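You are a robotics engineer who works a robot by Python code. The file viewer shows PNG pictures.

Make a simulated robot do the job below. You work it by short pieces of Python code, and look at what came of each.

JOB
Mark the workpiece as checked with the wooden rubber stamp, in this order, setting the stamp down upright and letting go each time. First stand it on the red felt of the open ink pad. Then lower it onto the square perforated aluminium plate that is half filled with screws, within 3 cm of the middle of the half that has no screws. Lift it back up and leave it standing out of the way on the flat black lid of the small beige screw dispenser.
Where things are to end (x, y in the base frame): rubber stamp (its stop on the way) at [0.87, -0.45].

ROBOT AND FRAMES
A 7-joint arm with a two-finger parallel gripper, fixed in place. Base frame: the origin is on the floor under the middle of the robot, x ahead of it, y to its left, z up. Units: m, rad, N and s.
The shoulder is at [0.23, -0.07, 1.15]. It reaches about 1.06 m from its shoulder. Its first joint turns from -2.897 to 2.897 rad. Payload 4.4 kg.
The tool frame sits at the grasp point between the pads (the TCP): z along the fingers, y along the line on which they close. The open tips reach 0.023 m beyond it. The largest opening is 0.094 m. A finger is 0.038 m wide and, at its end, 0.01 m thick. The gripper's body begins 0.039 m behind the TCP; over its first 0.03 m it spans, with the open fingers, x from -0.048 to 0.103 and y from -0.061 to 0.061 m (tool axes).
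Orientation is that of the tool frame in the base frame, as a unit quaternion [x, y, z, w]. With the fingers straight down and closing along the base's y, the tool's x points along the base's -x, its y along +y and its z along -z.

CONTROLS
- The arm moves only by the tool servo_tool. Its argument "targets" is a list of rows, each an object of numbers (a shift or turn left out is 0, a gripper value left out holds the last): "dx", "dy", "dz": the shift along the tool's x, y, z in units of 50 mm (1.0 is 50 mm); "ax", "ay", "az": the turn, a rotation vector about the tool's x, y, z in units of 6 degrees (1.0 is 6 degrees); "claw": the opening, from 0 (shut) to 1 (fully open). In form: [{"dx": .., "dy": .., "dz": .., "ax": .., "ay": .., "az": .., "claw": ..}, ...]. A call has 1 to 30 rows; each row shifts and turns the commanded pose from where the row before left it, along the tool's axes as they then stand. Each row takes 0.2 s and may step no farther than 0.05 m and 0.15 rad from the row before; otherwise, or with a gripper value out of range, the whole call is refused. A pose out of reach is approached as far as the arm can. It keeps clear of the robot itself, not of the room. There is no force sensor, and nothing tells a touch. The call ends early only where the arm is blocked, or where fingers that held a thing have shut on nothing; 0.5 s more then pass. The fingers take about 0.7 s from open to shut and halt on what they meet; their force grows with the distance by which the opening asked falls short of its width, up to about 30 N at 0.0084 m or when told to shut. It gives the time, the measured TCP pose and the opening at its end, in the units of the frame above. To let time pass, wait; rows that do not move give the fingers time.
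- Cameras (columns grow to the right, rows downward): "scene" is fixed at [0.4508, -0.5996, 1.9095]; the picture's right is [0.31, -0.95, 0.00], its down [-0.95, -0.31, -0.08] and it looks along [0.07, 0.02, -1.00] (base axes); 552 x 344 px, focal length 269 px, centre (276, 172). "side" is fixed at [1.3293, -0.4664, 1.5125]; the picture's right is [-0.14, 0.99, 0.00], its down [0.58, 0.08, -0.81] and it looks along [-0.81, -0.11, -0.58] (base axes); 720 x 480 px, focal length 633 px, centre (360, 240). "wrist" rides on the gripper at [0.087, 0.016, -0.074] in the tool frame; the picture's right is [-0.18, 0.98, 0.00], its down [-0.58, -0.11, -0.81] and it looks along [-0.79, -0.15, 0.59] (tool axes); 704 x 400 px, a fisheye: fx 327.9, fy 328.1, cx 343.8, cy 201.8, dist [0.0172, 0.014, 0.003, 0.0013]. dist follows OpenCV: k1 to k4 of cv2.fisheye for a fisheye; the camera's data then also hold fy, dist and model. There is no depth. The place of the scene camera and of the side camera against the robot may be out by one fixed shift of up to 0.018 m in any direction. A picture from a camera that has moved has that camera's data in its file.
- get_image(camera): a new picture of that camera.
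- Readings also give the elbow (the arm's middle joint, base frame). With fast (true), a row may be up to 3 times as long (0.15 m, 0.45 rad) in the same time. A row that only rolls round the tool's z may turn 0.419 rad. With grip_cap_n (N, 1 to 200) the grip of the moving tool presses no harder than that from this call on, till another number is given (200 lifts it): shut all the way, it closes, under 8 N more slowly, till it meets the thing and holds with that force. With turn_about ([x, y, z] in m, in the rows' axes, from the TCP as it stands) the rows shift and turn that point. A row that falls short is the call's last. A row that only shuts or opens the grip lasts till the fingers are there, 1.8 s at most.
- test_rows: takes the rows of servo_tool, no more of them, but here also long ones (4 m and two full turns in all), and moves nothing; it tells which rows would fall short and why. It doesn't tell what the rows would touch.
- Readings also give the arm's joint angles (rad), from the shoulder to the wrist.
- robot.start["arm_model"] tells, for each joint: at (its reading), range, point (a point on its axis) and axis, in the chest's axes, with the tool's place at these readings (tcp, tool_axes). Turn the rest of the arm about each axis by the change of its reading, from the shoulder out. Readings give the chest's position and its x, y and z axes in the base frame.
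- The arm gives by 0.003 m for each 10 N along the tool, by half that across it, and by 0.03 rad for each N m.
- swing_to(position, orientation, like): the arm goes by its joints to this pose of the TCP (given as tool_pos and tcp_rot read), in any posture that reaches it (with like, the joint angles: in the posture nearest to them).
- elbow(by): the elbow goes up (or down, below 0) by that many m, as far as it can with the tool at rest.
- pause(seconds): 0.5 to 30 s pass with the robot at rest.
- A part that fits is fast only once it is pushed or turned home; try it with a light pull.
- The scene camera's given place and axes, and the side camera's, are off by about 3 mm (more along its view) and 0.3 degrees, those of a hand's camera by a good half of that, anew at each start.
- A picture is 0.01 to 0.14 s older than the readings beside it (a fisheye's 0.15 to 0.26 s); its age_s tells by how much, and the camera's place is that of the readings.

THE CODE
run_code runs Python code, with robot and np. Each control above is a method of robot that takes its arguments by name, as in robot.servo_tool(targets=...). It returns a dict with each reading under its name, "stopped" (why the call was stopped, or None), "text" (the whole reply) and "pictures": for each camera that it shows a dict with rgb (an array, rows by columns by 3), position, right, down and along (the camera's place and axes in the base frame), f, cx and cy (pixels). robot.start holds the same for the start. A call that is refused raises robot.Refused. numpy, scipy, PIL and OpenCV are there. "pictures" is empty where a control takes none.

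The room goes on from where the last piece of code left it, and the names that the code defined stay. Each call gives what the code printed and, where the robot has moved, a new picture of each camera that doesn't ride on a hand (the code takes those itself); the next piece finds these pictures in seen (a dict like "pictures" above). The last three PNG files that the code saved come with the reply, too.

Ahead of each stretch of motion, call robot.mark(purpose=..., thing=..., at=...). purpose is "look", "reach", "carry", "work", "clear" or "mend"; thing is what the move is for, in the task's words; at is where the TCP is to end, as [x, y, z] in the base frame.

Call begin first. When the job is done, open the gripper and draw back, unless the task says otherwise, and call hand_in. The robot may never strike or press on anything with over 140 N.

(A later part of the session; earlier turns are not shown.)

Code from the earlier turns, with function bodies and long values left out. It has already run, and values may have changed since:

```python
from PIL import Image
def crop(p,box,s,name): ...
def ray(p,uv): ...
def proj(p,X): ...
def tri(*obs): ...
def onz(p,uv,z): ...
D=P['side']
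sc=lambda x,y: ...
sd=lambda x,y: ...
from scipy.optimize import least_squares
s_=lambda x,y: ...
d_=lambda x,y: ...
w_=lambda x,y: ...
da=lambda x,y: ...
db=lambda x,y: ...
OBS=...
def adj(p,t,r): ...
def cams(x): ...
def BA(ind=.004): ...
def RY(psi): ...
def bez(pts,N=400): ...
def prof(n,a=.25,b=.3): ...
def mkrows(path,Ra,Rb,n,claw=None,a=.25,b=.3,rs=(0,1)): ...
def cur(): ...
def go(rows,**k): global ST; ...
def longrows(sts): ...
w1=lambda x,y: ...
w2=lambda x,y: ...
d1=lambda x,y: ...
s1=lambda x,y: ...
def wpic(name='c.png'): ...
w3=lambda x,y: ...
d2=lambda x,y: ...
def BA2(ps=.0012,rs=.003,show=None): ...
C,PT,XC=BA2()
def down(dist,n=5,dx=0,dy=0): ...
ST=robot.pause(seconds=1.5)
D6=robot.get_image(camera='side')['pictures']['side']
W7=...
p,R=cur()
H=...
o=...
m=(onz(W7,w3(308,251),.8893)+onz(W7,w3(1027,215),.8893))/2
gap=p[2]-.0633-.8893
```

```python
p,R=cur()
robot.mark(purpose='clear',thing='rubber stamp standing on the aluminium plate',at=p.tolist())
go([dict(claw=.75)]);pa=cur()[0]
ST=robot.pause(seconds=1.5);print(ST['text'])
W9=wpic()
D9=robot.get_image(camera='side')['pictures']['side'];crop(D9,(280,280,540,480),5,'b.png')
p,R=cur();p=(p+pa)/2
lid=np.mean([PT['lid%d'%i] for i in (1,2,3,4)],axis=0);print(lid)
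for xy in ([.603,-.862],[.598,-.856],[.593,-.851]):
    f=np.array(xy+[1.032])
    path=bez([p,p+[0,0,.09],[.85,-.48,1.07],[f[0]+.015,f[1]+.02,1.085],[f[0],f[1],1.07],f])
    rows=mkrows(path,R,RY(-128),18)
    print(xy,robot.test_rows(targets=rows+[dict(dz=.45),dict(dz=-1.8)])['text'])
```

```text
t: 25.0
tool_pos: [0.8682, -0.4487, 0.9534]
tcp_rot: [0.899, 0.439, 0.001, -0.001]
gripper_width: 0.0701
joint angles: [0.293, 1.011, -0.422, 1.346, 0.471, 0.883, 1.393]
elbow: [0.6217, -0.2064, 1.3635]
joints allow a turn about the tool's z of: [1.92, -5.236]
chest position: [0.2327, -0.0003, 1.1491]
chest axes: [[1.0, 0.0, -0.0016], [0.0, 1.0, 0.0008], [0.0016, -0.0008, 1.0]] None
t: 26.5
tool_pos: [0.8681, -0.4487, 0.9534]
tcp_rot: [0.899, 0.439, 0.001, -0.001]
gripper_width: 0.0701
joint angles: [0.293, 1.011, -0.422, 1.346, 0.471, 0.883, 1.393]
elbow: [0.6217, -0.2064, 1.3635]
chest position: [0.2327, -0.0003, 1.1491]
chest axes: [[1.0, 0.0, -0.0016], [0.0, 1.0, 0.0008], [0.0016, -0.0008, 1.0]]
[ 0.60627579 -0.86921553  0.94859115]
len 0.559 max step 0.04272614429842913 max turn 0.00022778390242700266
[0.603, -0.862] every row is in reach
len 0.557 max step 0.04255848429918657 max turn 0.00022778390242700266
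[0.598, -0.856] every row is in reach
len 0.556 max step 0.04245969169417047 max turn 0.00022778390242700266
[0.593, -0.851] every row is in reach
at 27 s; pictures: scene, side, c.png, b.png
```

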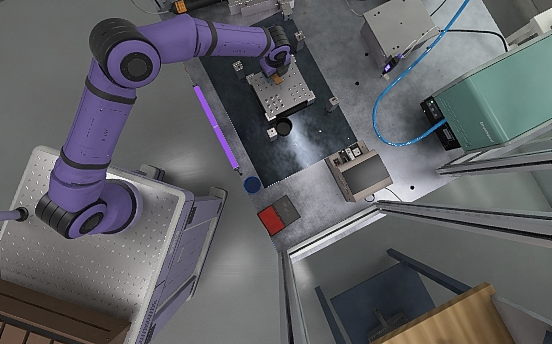

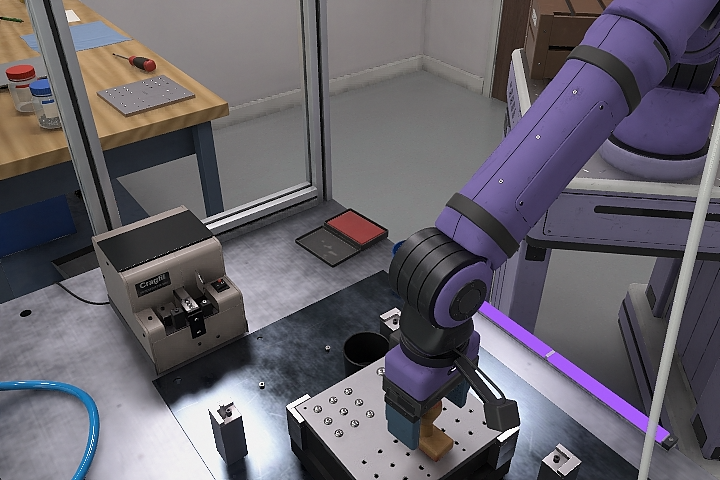

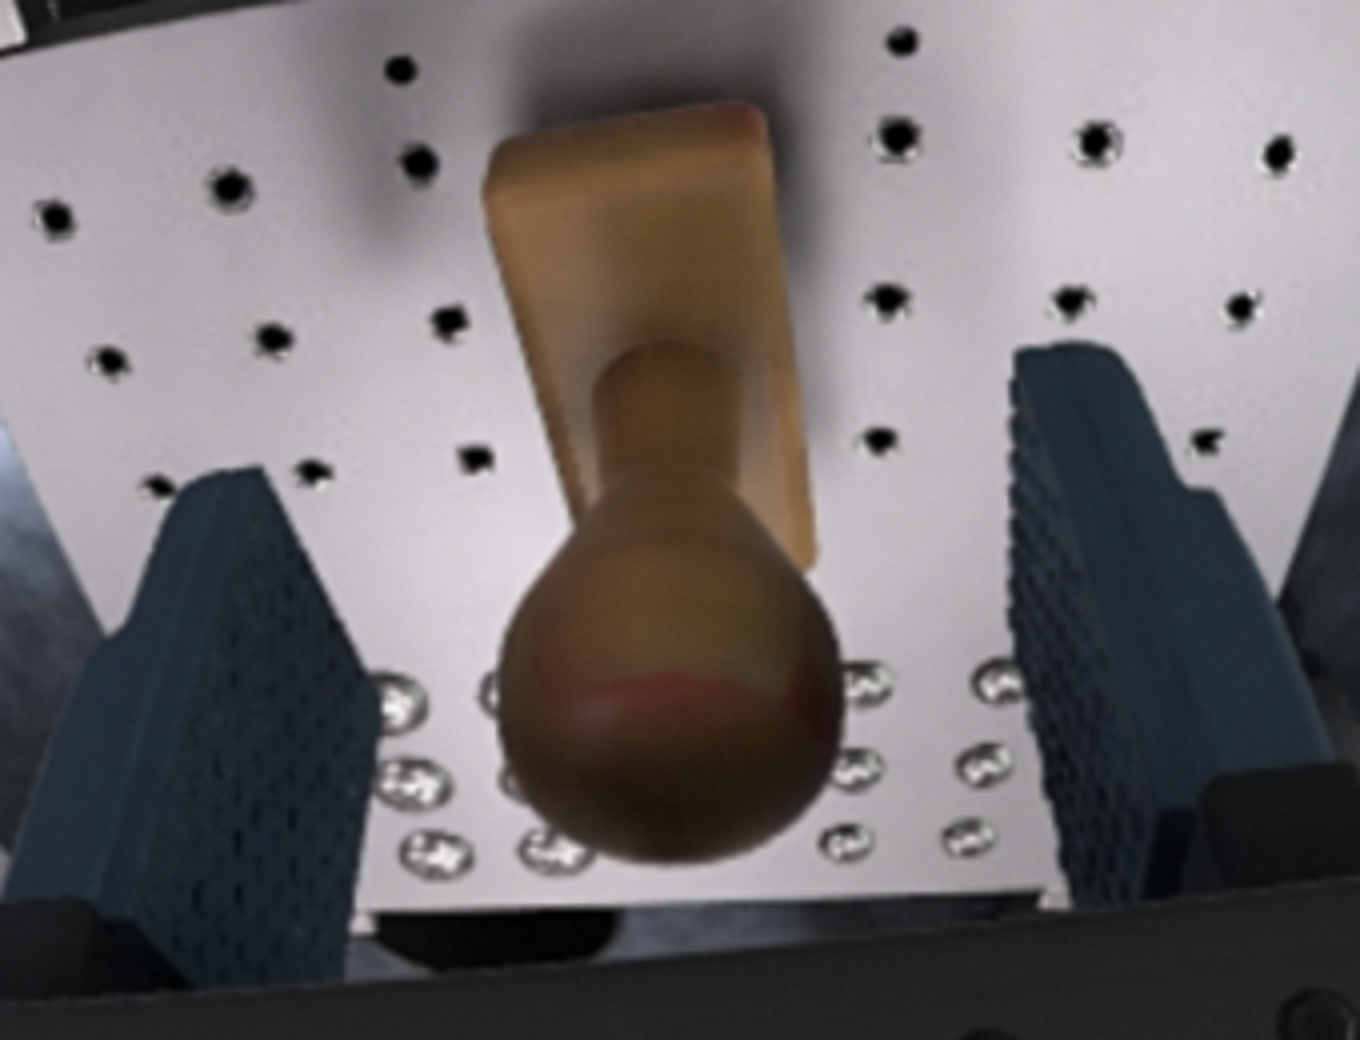

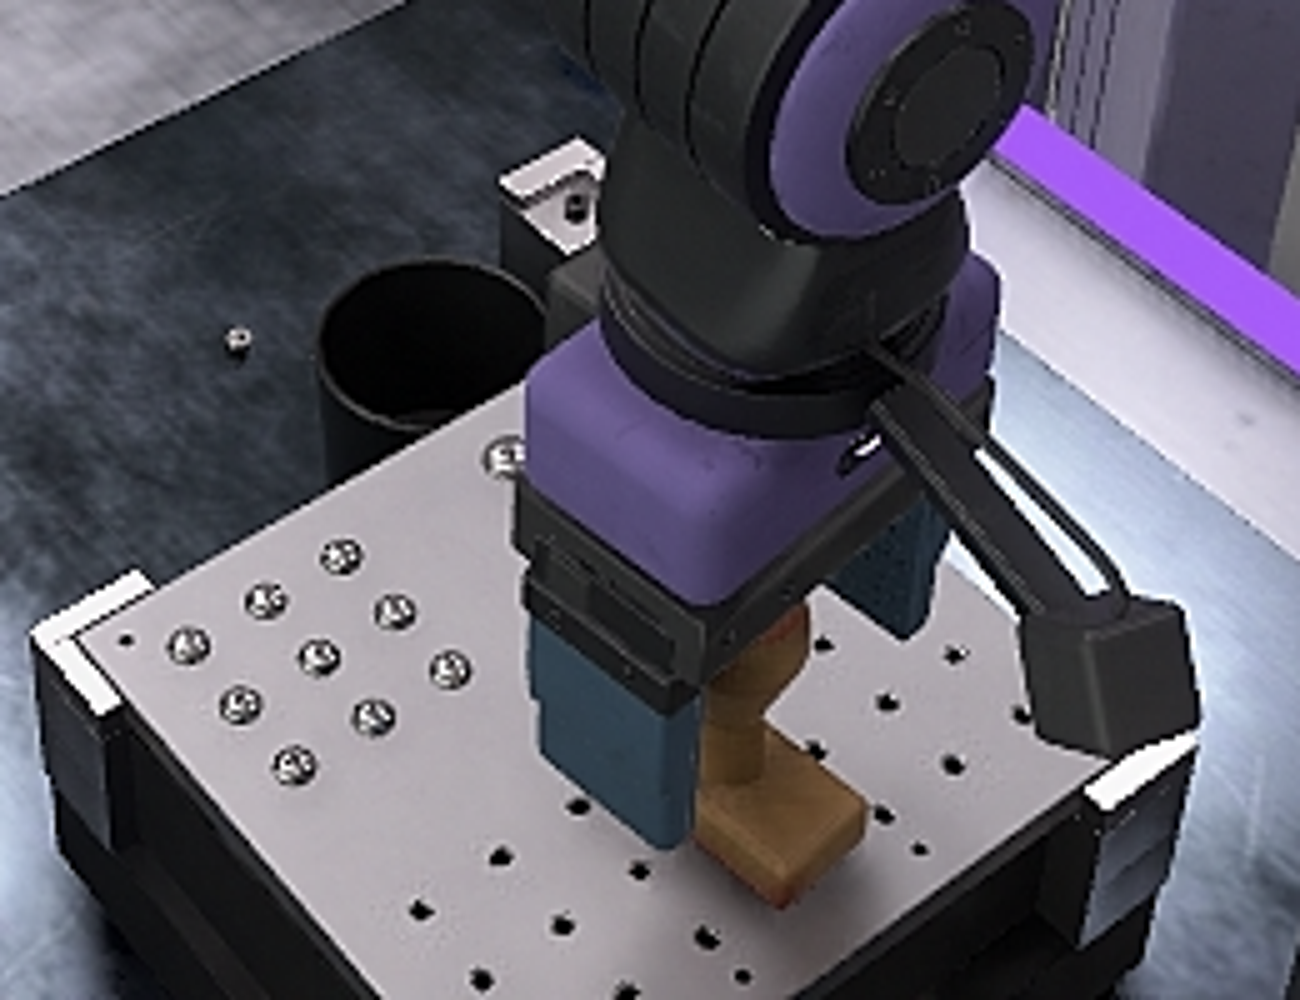

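```python
robot.mark(purpose='reach',thing='wooden rubber stamp',at=p.round(4).tolist())
go([dict(claw=0)])
if .027<ST['gripper_width']<.034:
    p=(p+cur()[0])/2;G3=p;f=np.array([.592,-.855,1.033])
    path=bez([p,p+[0,0,.09],[.85,-.48,1.07],[f[0]+.015,f[1]+.02,1.09],[f[0],f[1],1.08],f])
    print(path[::40].round(3))
    rows=mkrows(path,RY(-128),RY(-134),19)
    t=robot.test_rows(targets=rows+[dict(dz=.45),dict(dz=-1.8)])['text'];print(t)
    if t.startswith('every'):
        robot.mark(purpose='carry',thing='rubber stamp onto the black lid of the screw dispenser',at=[.592,-.855,1.011])
        go(rows)
        W10=wpic();crop(W10,(0,0,704,400),2,'a.png')
        D10=robot.get_image(camera='side')['pictures']['side'];crop(D10,(70,120,260,300),6,'b.png')
```

```text
t: 28.5
tool_pos: [0.8681, -0.4484, 0.9539]
tcp_rot: [0.898, 0.439, 0.003, -0.002]
gripper_width: 0.0302
joint angles: [0.293, 1.009, -0.421, 1.349, 0.473, 0.88, 1.391]
elbow: [0.6212, -0.2072, 1.3619]
joints allow a turn about the tool's z of: [1.92, -5.236]
chest position: [0.2327, -0.0003, 1.1491]
chest axes: [[1.0, 0.0, -0.0016], [0.0, 1.0, 0.0008], [0.0016, -0.0008, 1.0]] None
[[ 0.868 -0.449  0.954]
 [ 0.865 -0.454  0.993]
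 [ 0.849 -0.478  1.022]
 [ 0.819 -0.522  1.044]
 [ 0.777 -0.585  1.059]
 [ 0.728 -0.656  1.069]
 [ 0.68  -0.727  1.073]
 [ 0.639 -0.788  1.072]
 [ 0.61  -0.83   1.066]
 [ 0.595 -0.851  1.053]]
len 0.564 max step 0.04090905139857817 max turn 0.007594180714784653
every row is in reach
t: 32.7
tool_pos: [0.5903, -0.8554, 1.0314]
tcp_rot: [0.921, 0.391, 0.003, 0.0]
gripper_width: 0.0302
joint angles: [1.014, 1.234, -0.454, 0.625, 0.445, 1.337, 1.058]
elbow: [0.4549, -0.465, 1.2668]
joints allow a turn about the tool's z of: [1.92, -4.363]
chest position: [0.2306, -0.0028, 1.1488]
chest axes: [[1.0, -0.0002, -0.0013], [0.0002, 1.0, 0.0016], [0.0013, -0.0016, 1.0]] None
at 33 s; pictures: scene, side, c.png, a.png, b.png
```

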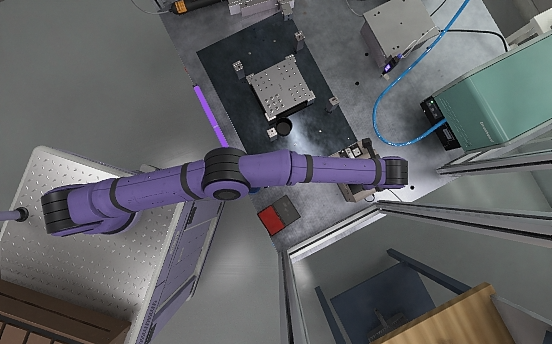

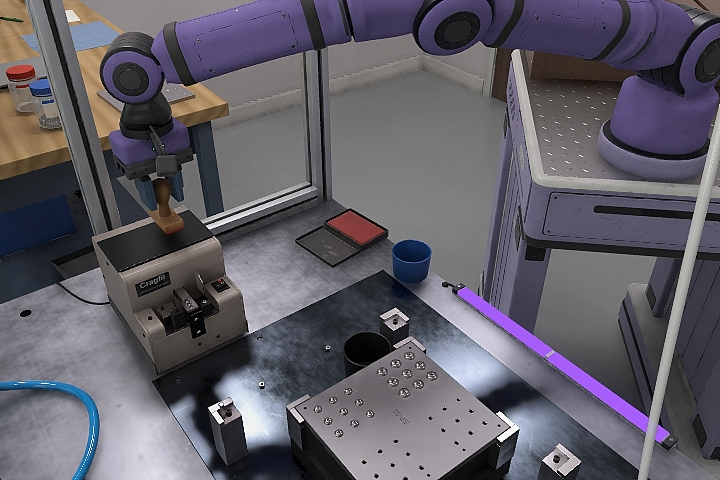

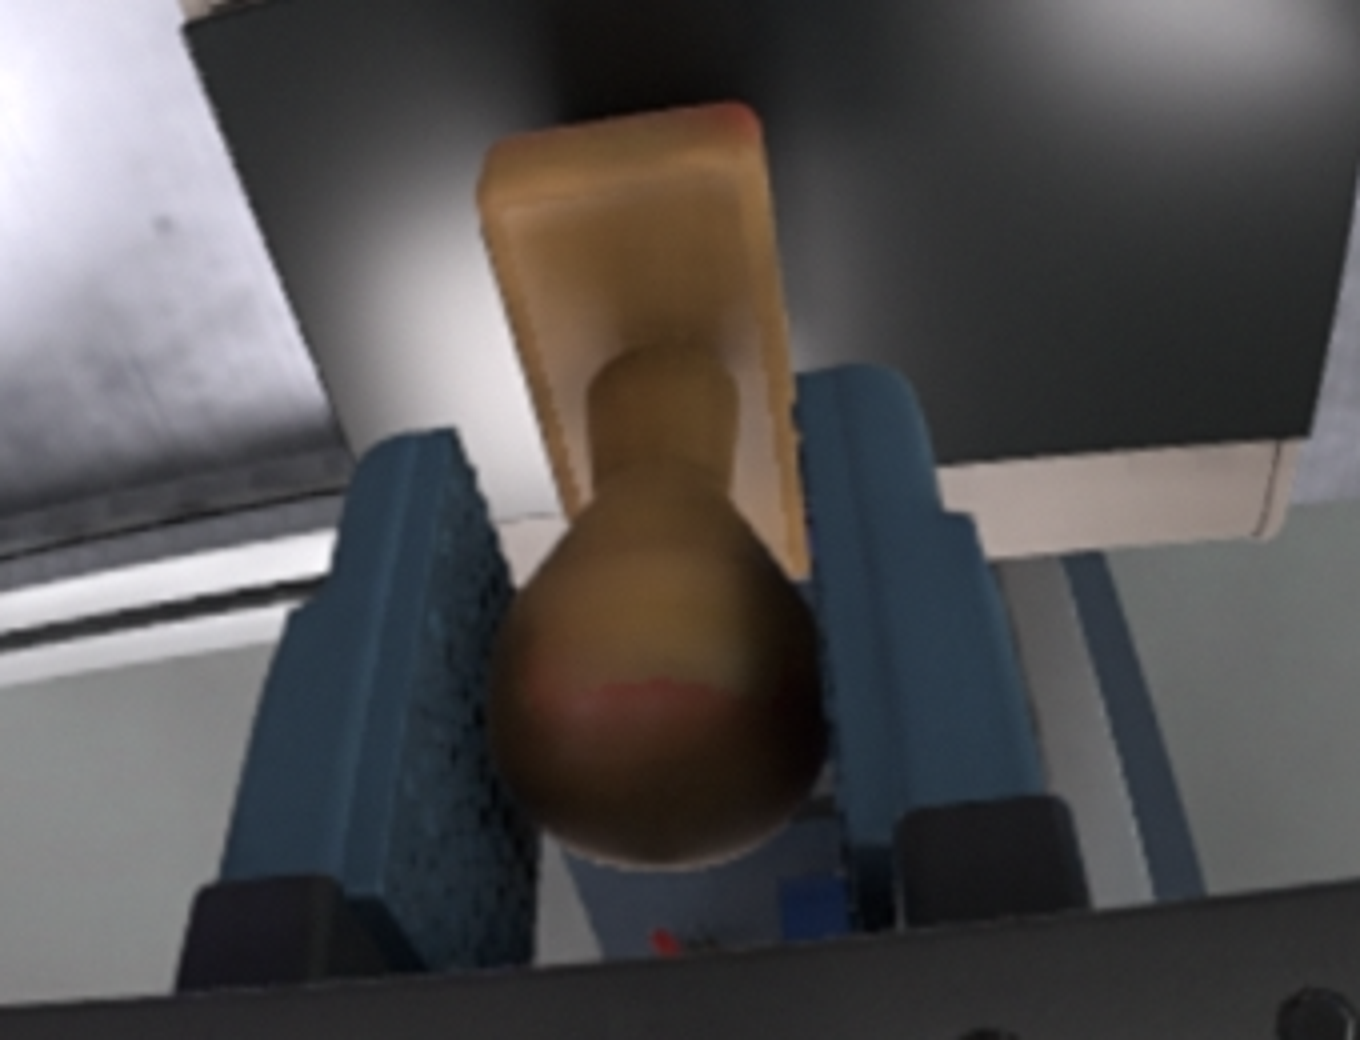

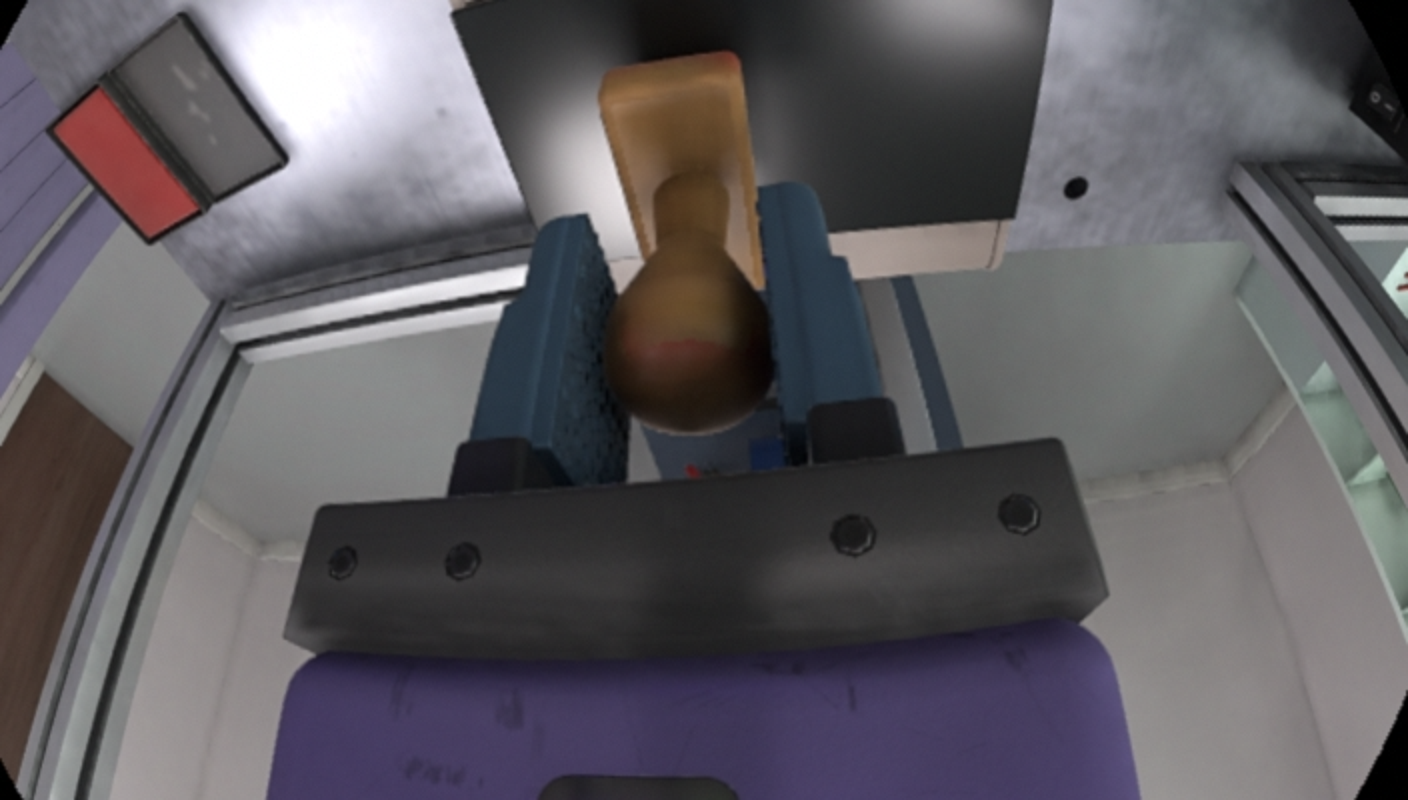

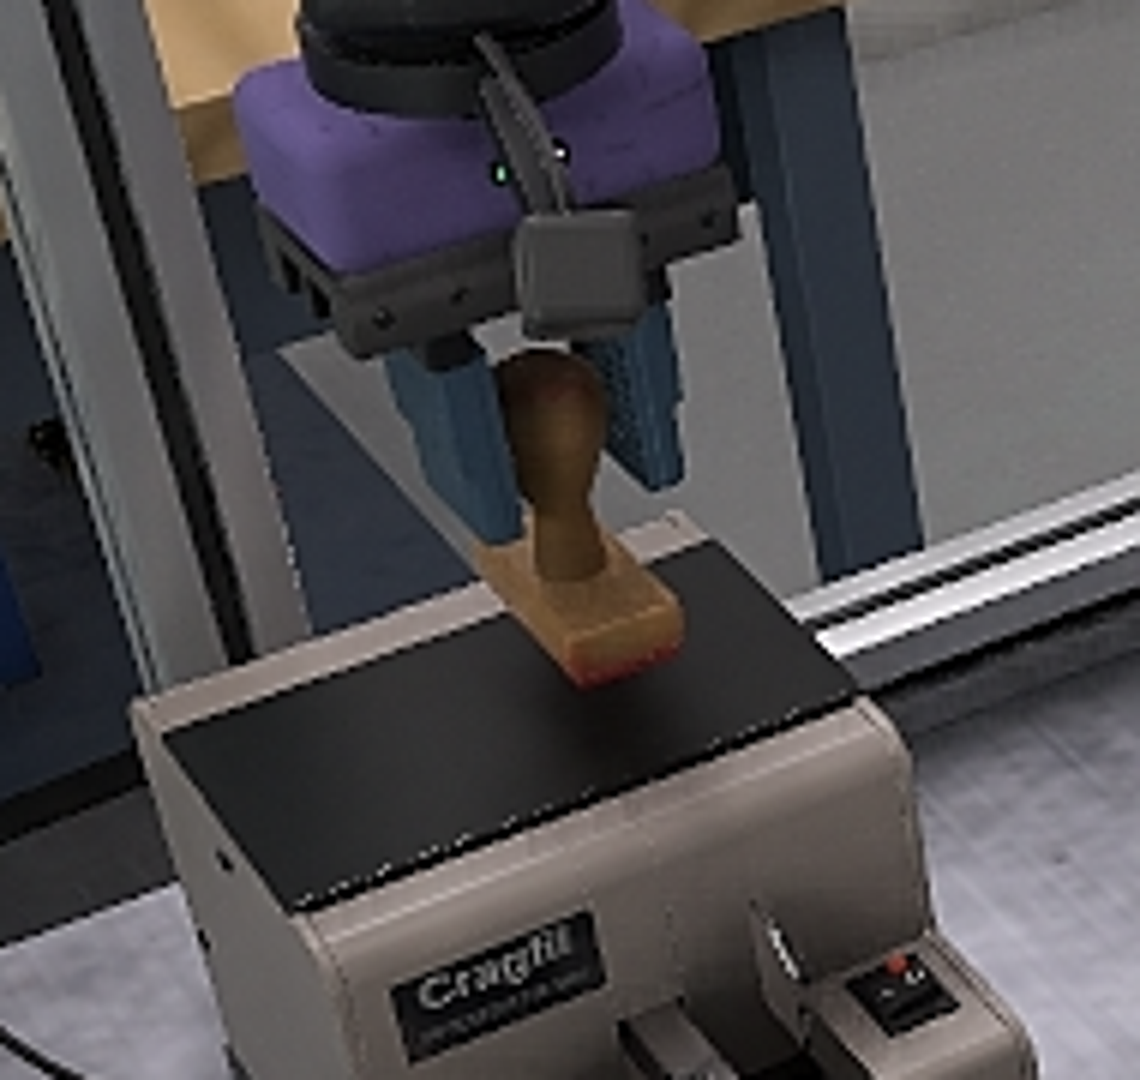

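```python
p,R=cur()
for k,uv in (('lid1',w3(183,32)),('lid3',w3(1311,436))):
    X=tri((W10,uv),(C['D'],OBS[k]['D']));print(k,PT[k].round(4),X,R.inv().apply(X[0]-p).round(4),R.inv().apply(onz(W10,uv,.9486)-p).round(4))
for z in(.944,.9486,.953): print(z,np.linalg.norm(onz(W10,w3(183,32),z)-onz(W10,w3(1311,436),z)),np.linalg.norm(PT['lid1']-PT['lid3']))
print(p[2]-.0635-.9486)
```

```text
lid1 [ 0.5863 -0.7856  0.9491] (array([ 0.5846, -0.7873,  0.9466]), [0.0014, 0.0014]) [ 0.0446 -0.0516  0.0849] [ 0.0451 -0.0492  0.0829]
lid3 [ 0.6271 -0.9529  0.9484] (array([ 0.6306, -0.951 ,  0.9515]), [0.0005, 0.0005]) [-0.0412  0.0952  0.0799] [-0.0442  0.0971  0.0828]
0.944 0.17640504527932296 0.17223168076592038
0.9486 0.17143234817268302 0.17223168076592038
0.953 0.1665816316404663 0.17223168076592038
0.019300000000000095
at 33 s; pictures: none, as the robot has not moved
```

```python
go(down(.0215))
W11=wpic()
D11=robot.get_image(camera='side')['pictures']['side'];crop(D11,(70,120,260,300),6,'b.png')
```

```text
t: 33.9
tool_pos: [0.5937, -0.8547, 1.0152]
tcp_rot: [0.921, 0.391, 0.003, 0.0]
gripper_width: 0.0302
joint angles: [1.014, 1.257, -0.45, 0.618, 0.447, 1.323, 1.059]
elbow: [0.4513, -0.4654, 1.2618]
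joints allow a turn about the tool's z of: [2.094, -4.363]
chest position: [0.2304, -0.0023, 1.1489]
chest axes: [[1.0, 0.0001, -0.0011], [-0.0001, 1.0, 0.0012], [0.0011, -0.0012, 1.0]] None
at 34 s; pictures: scene, side, c.png, b.png
```

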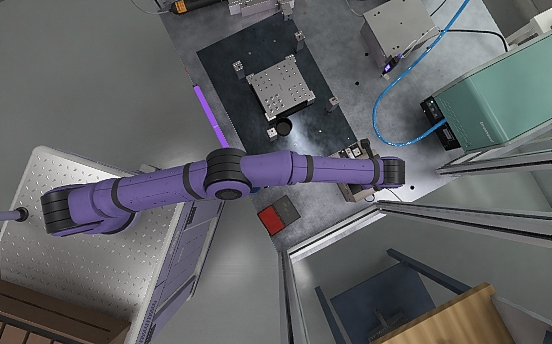

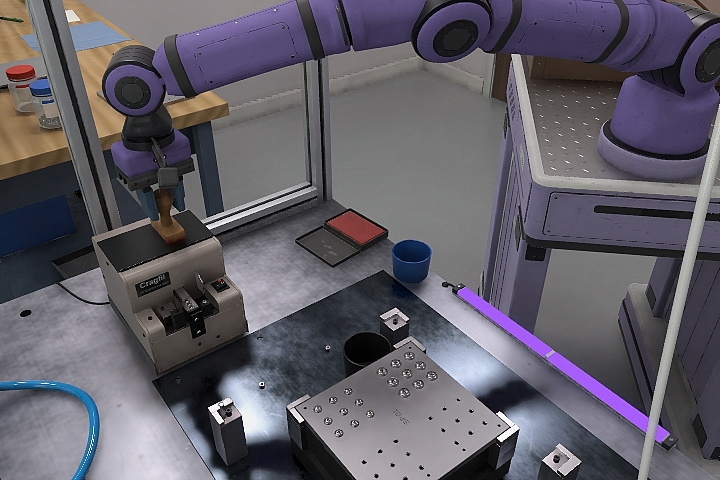

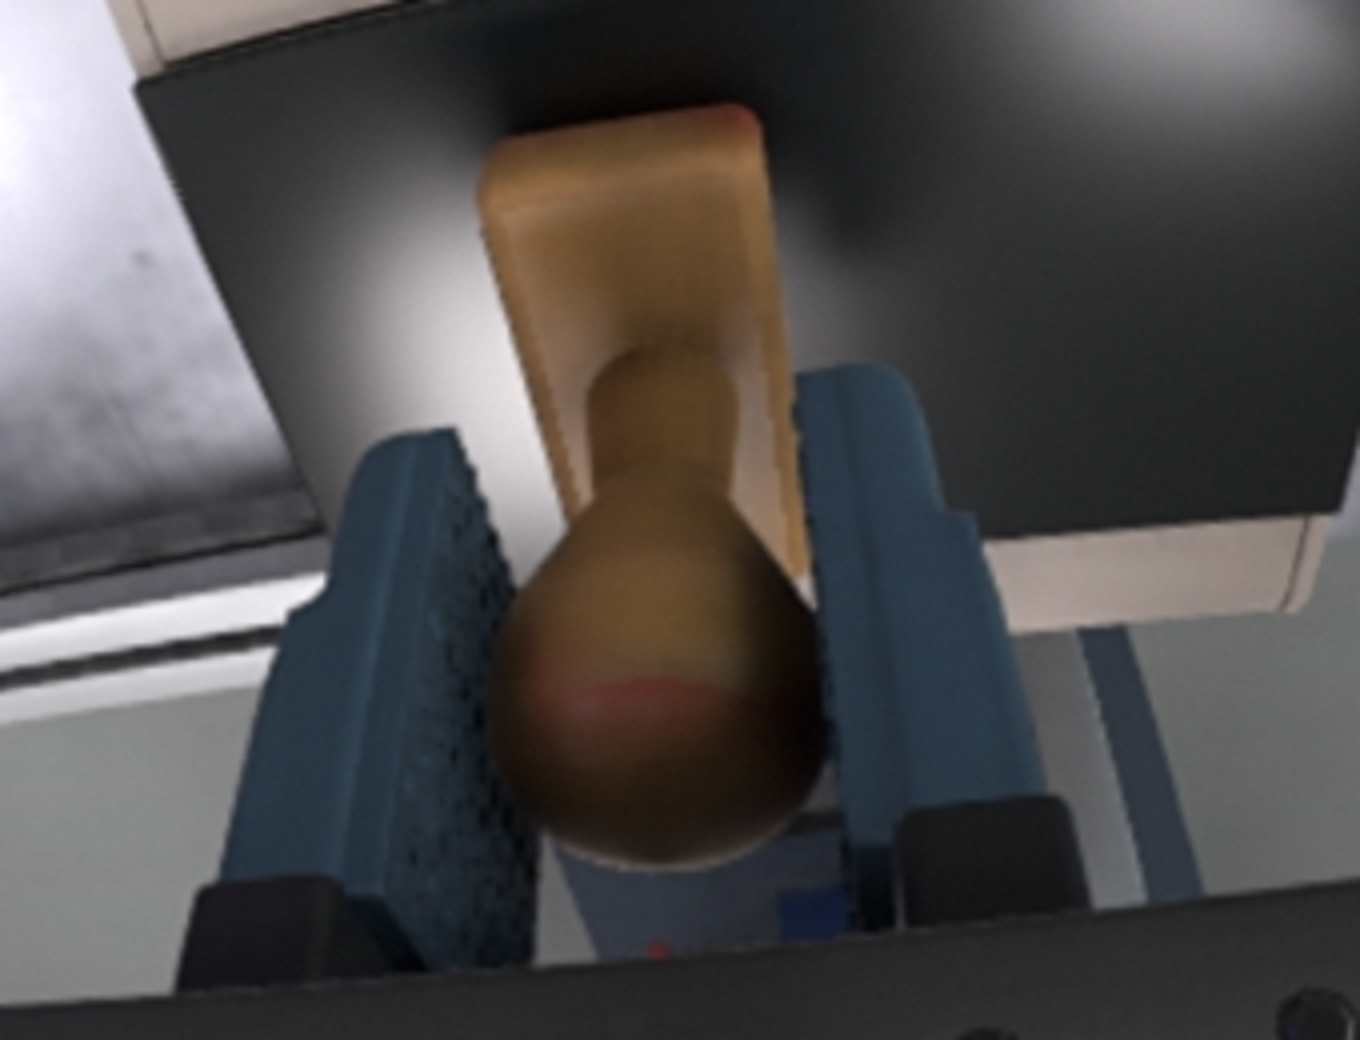

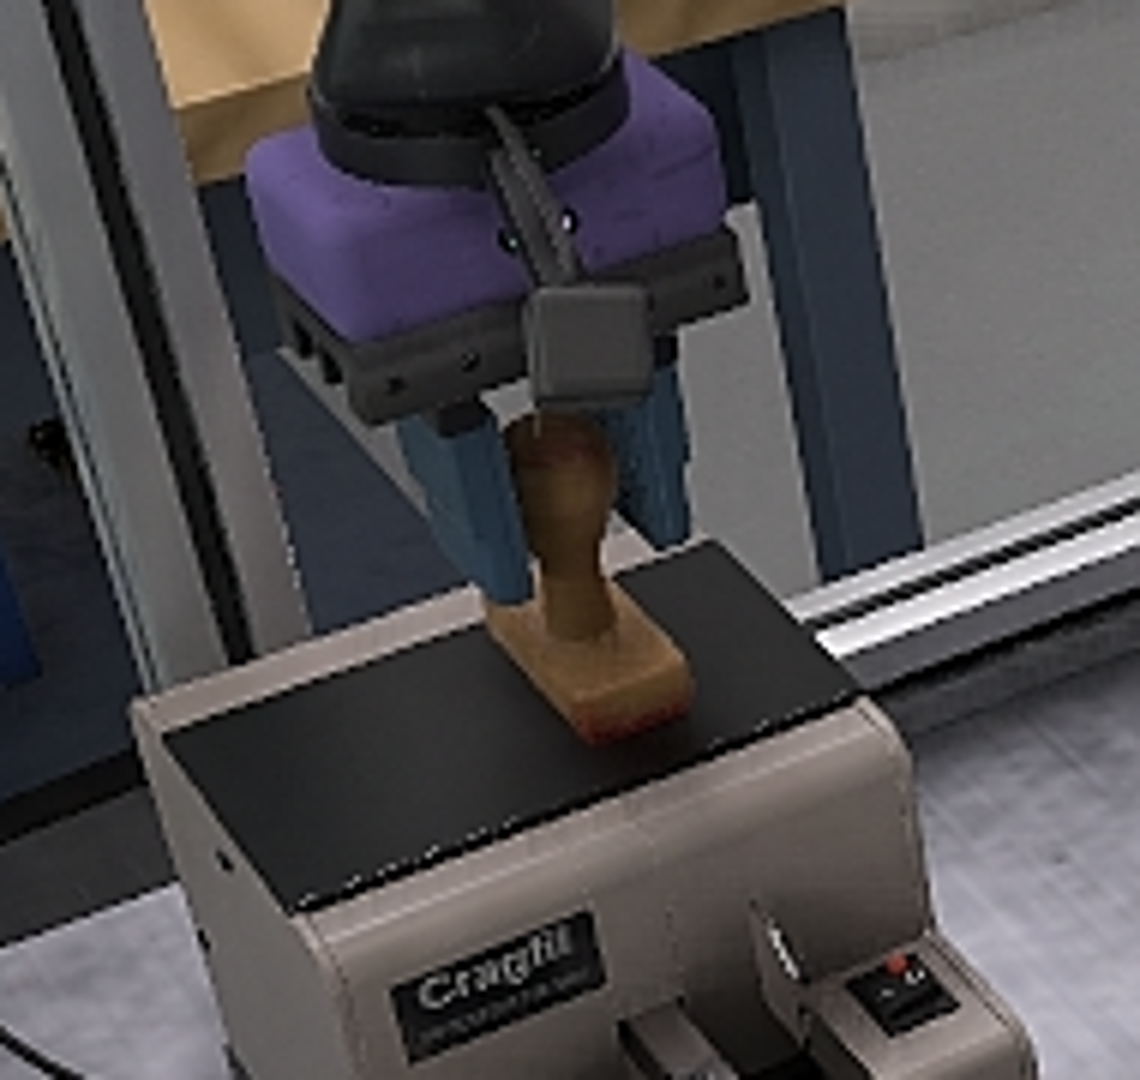

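```python
p,R=cur();e=np.array([.575,-.76,1.15])
rows=[dict(claw=1.0)]+mkrows(bez([p,p+[0,0,.08],p+[0,0,.125],e]),R,R,8)
t=robot.test_rows(targets=rows)['text'];print(t)
if t.startswith('every'):
    robot.mark(purpose='clear',thing='rubber stamp standing on the dispenser lid',at=e.tolist())
    go(rows)
    D12=robot.get_image(camera='side')['pictures']['side'];crop(D12,(70,120,260,300),6,'b.png')
    W12=robot.get_image(camera='wrist')['pictures']['wrist'];crop(W12,(0,0,704,400),2,'c.png')
    Image.fromarray(np.clip(np.abs(D12['rgb'].astype(int)-D['rgb'].astype(int))*3,0,255).astype('uint8')).save('a.png')
```

```text
len 0.193 max step 0.03311865650693307 max turn 0.0
every row is in reach
t: 36.6
tool_pos: [0.5738, -0.7601, 1.1424]
tcp_rot: [0.92, 0.391, 0.0, 0.002]
gripper_width: 0.094
joint angles: [0.864, 0.862, -0.485, 1.136, 0.387, 1.223, 1.007]
elbow: [0.4599, -0.3676, 1.4251]
joints allow a turn about the tool's z of: [2.269, -4.538]
chest position: [0.2306, -0.0025, 1.1488]
chest axes: [[1.0, 0.0, -0.0013], [0.0, 1.0, 0.0014], [0.0013, -0.0014, 1.0]] None
at 37 s; pictures: scene, side, b.png, c.png, a.png
```

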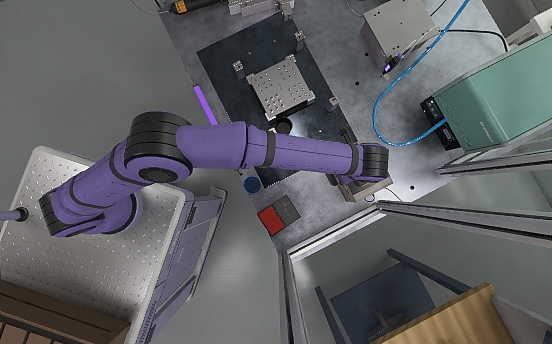

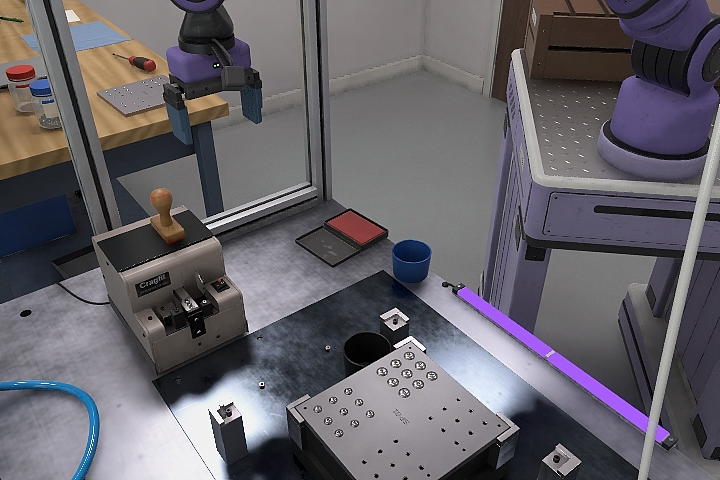

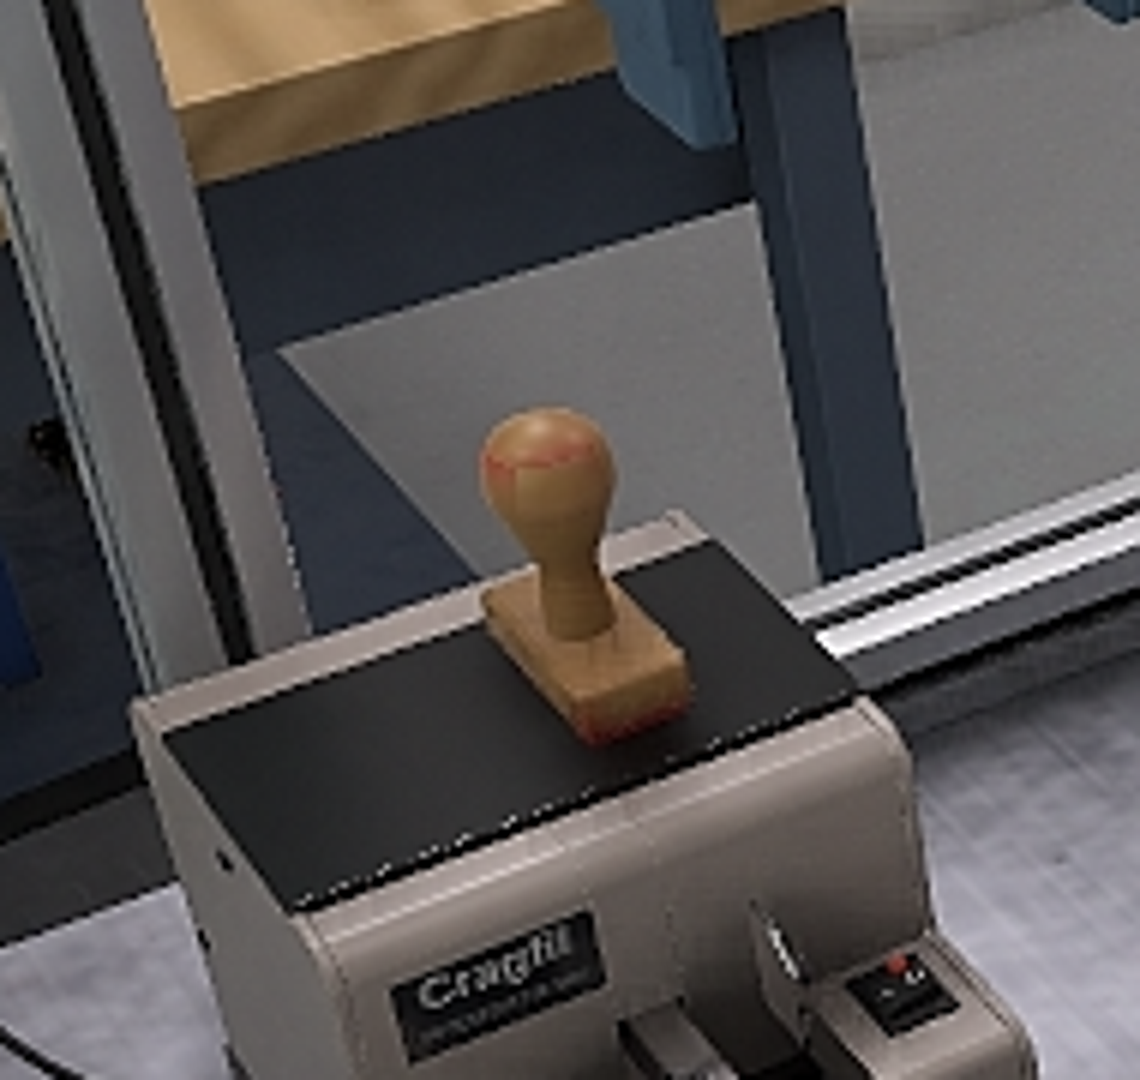

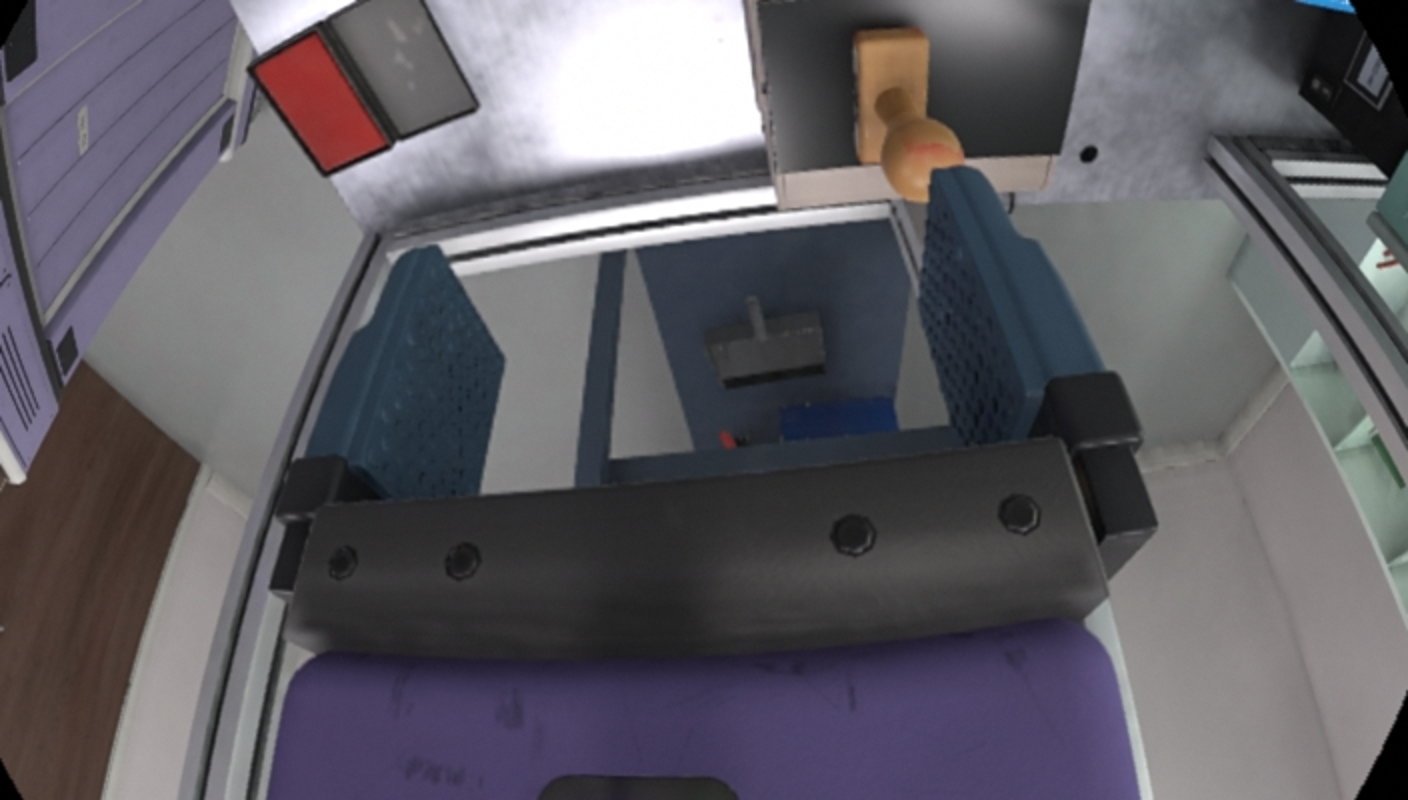

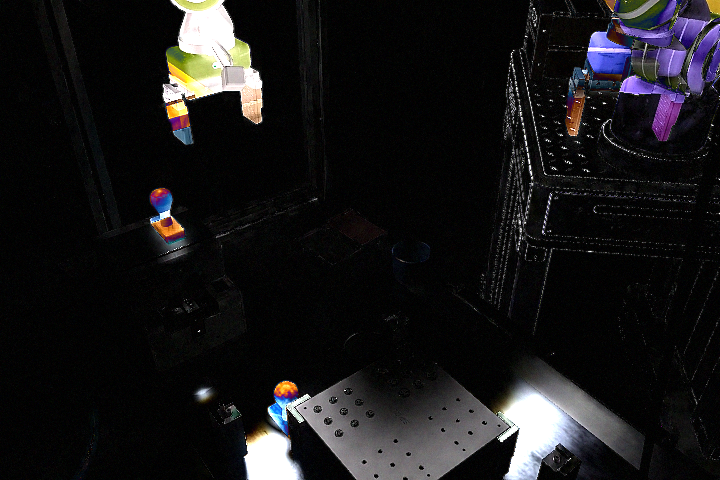

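Request:
hand_in()

```text
Handed in.
```

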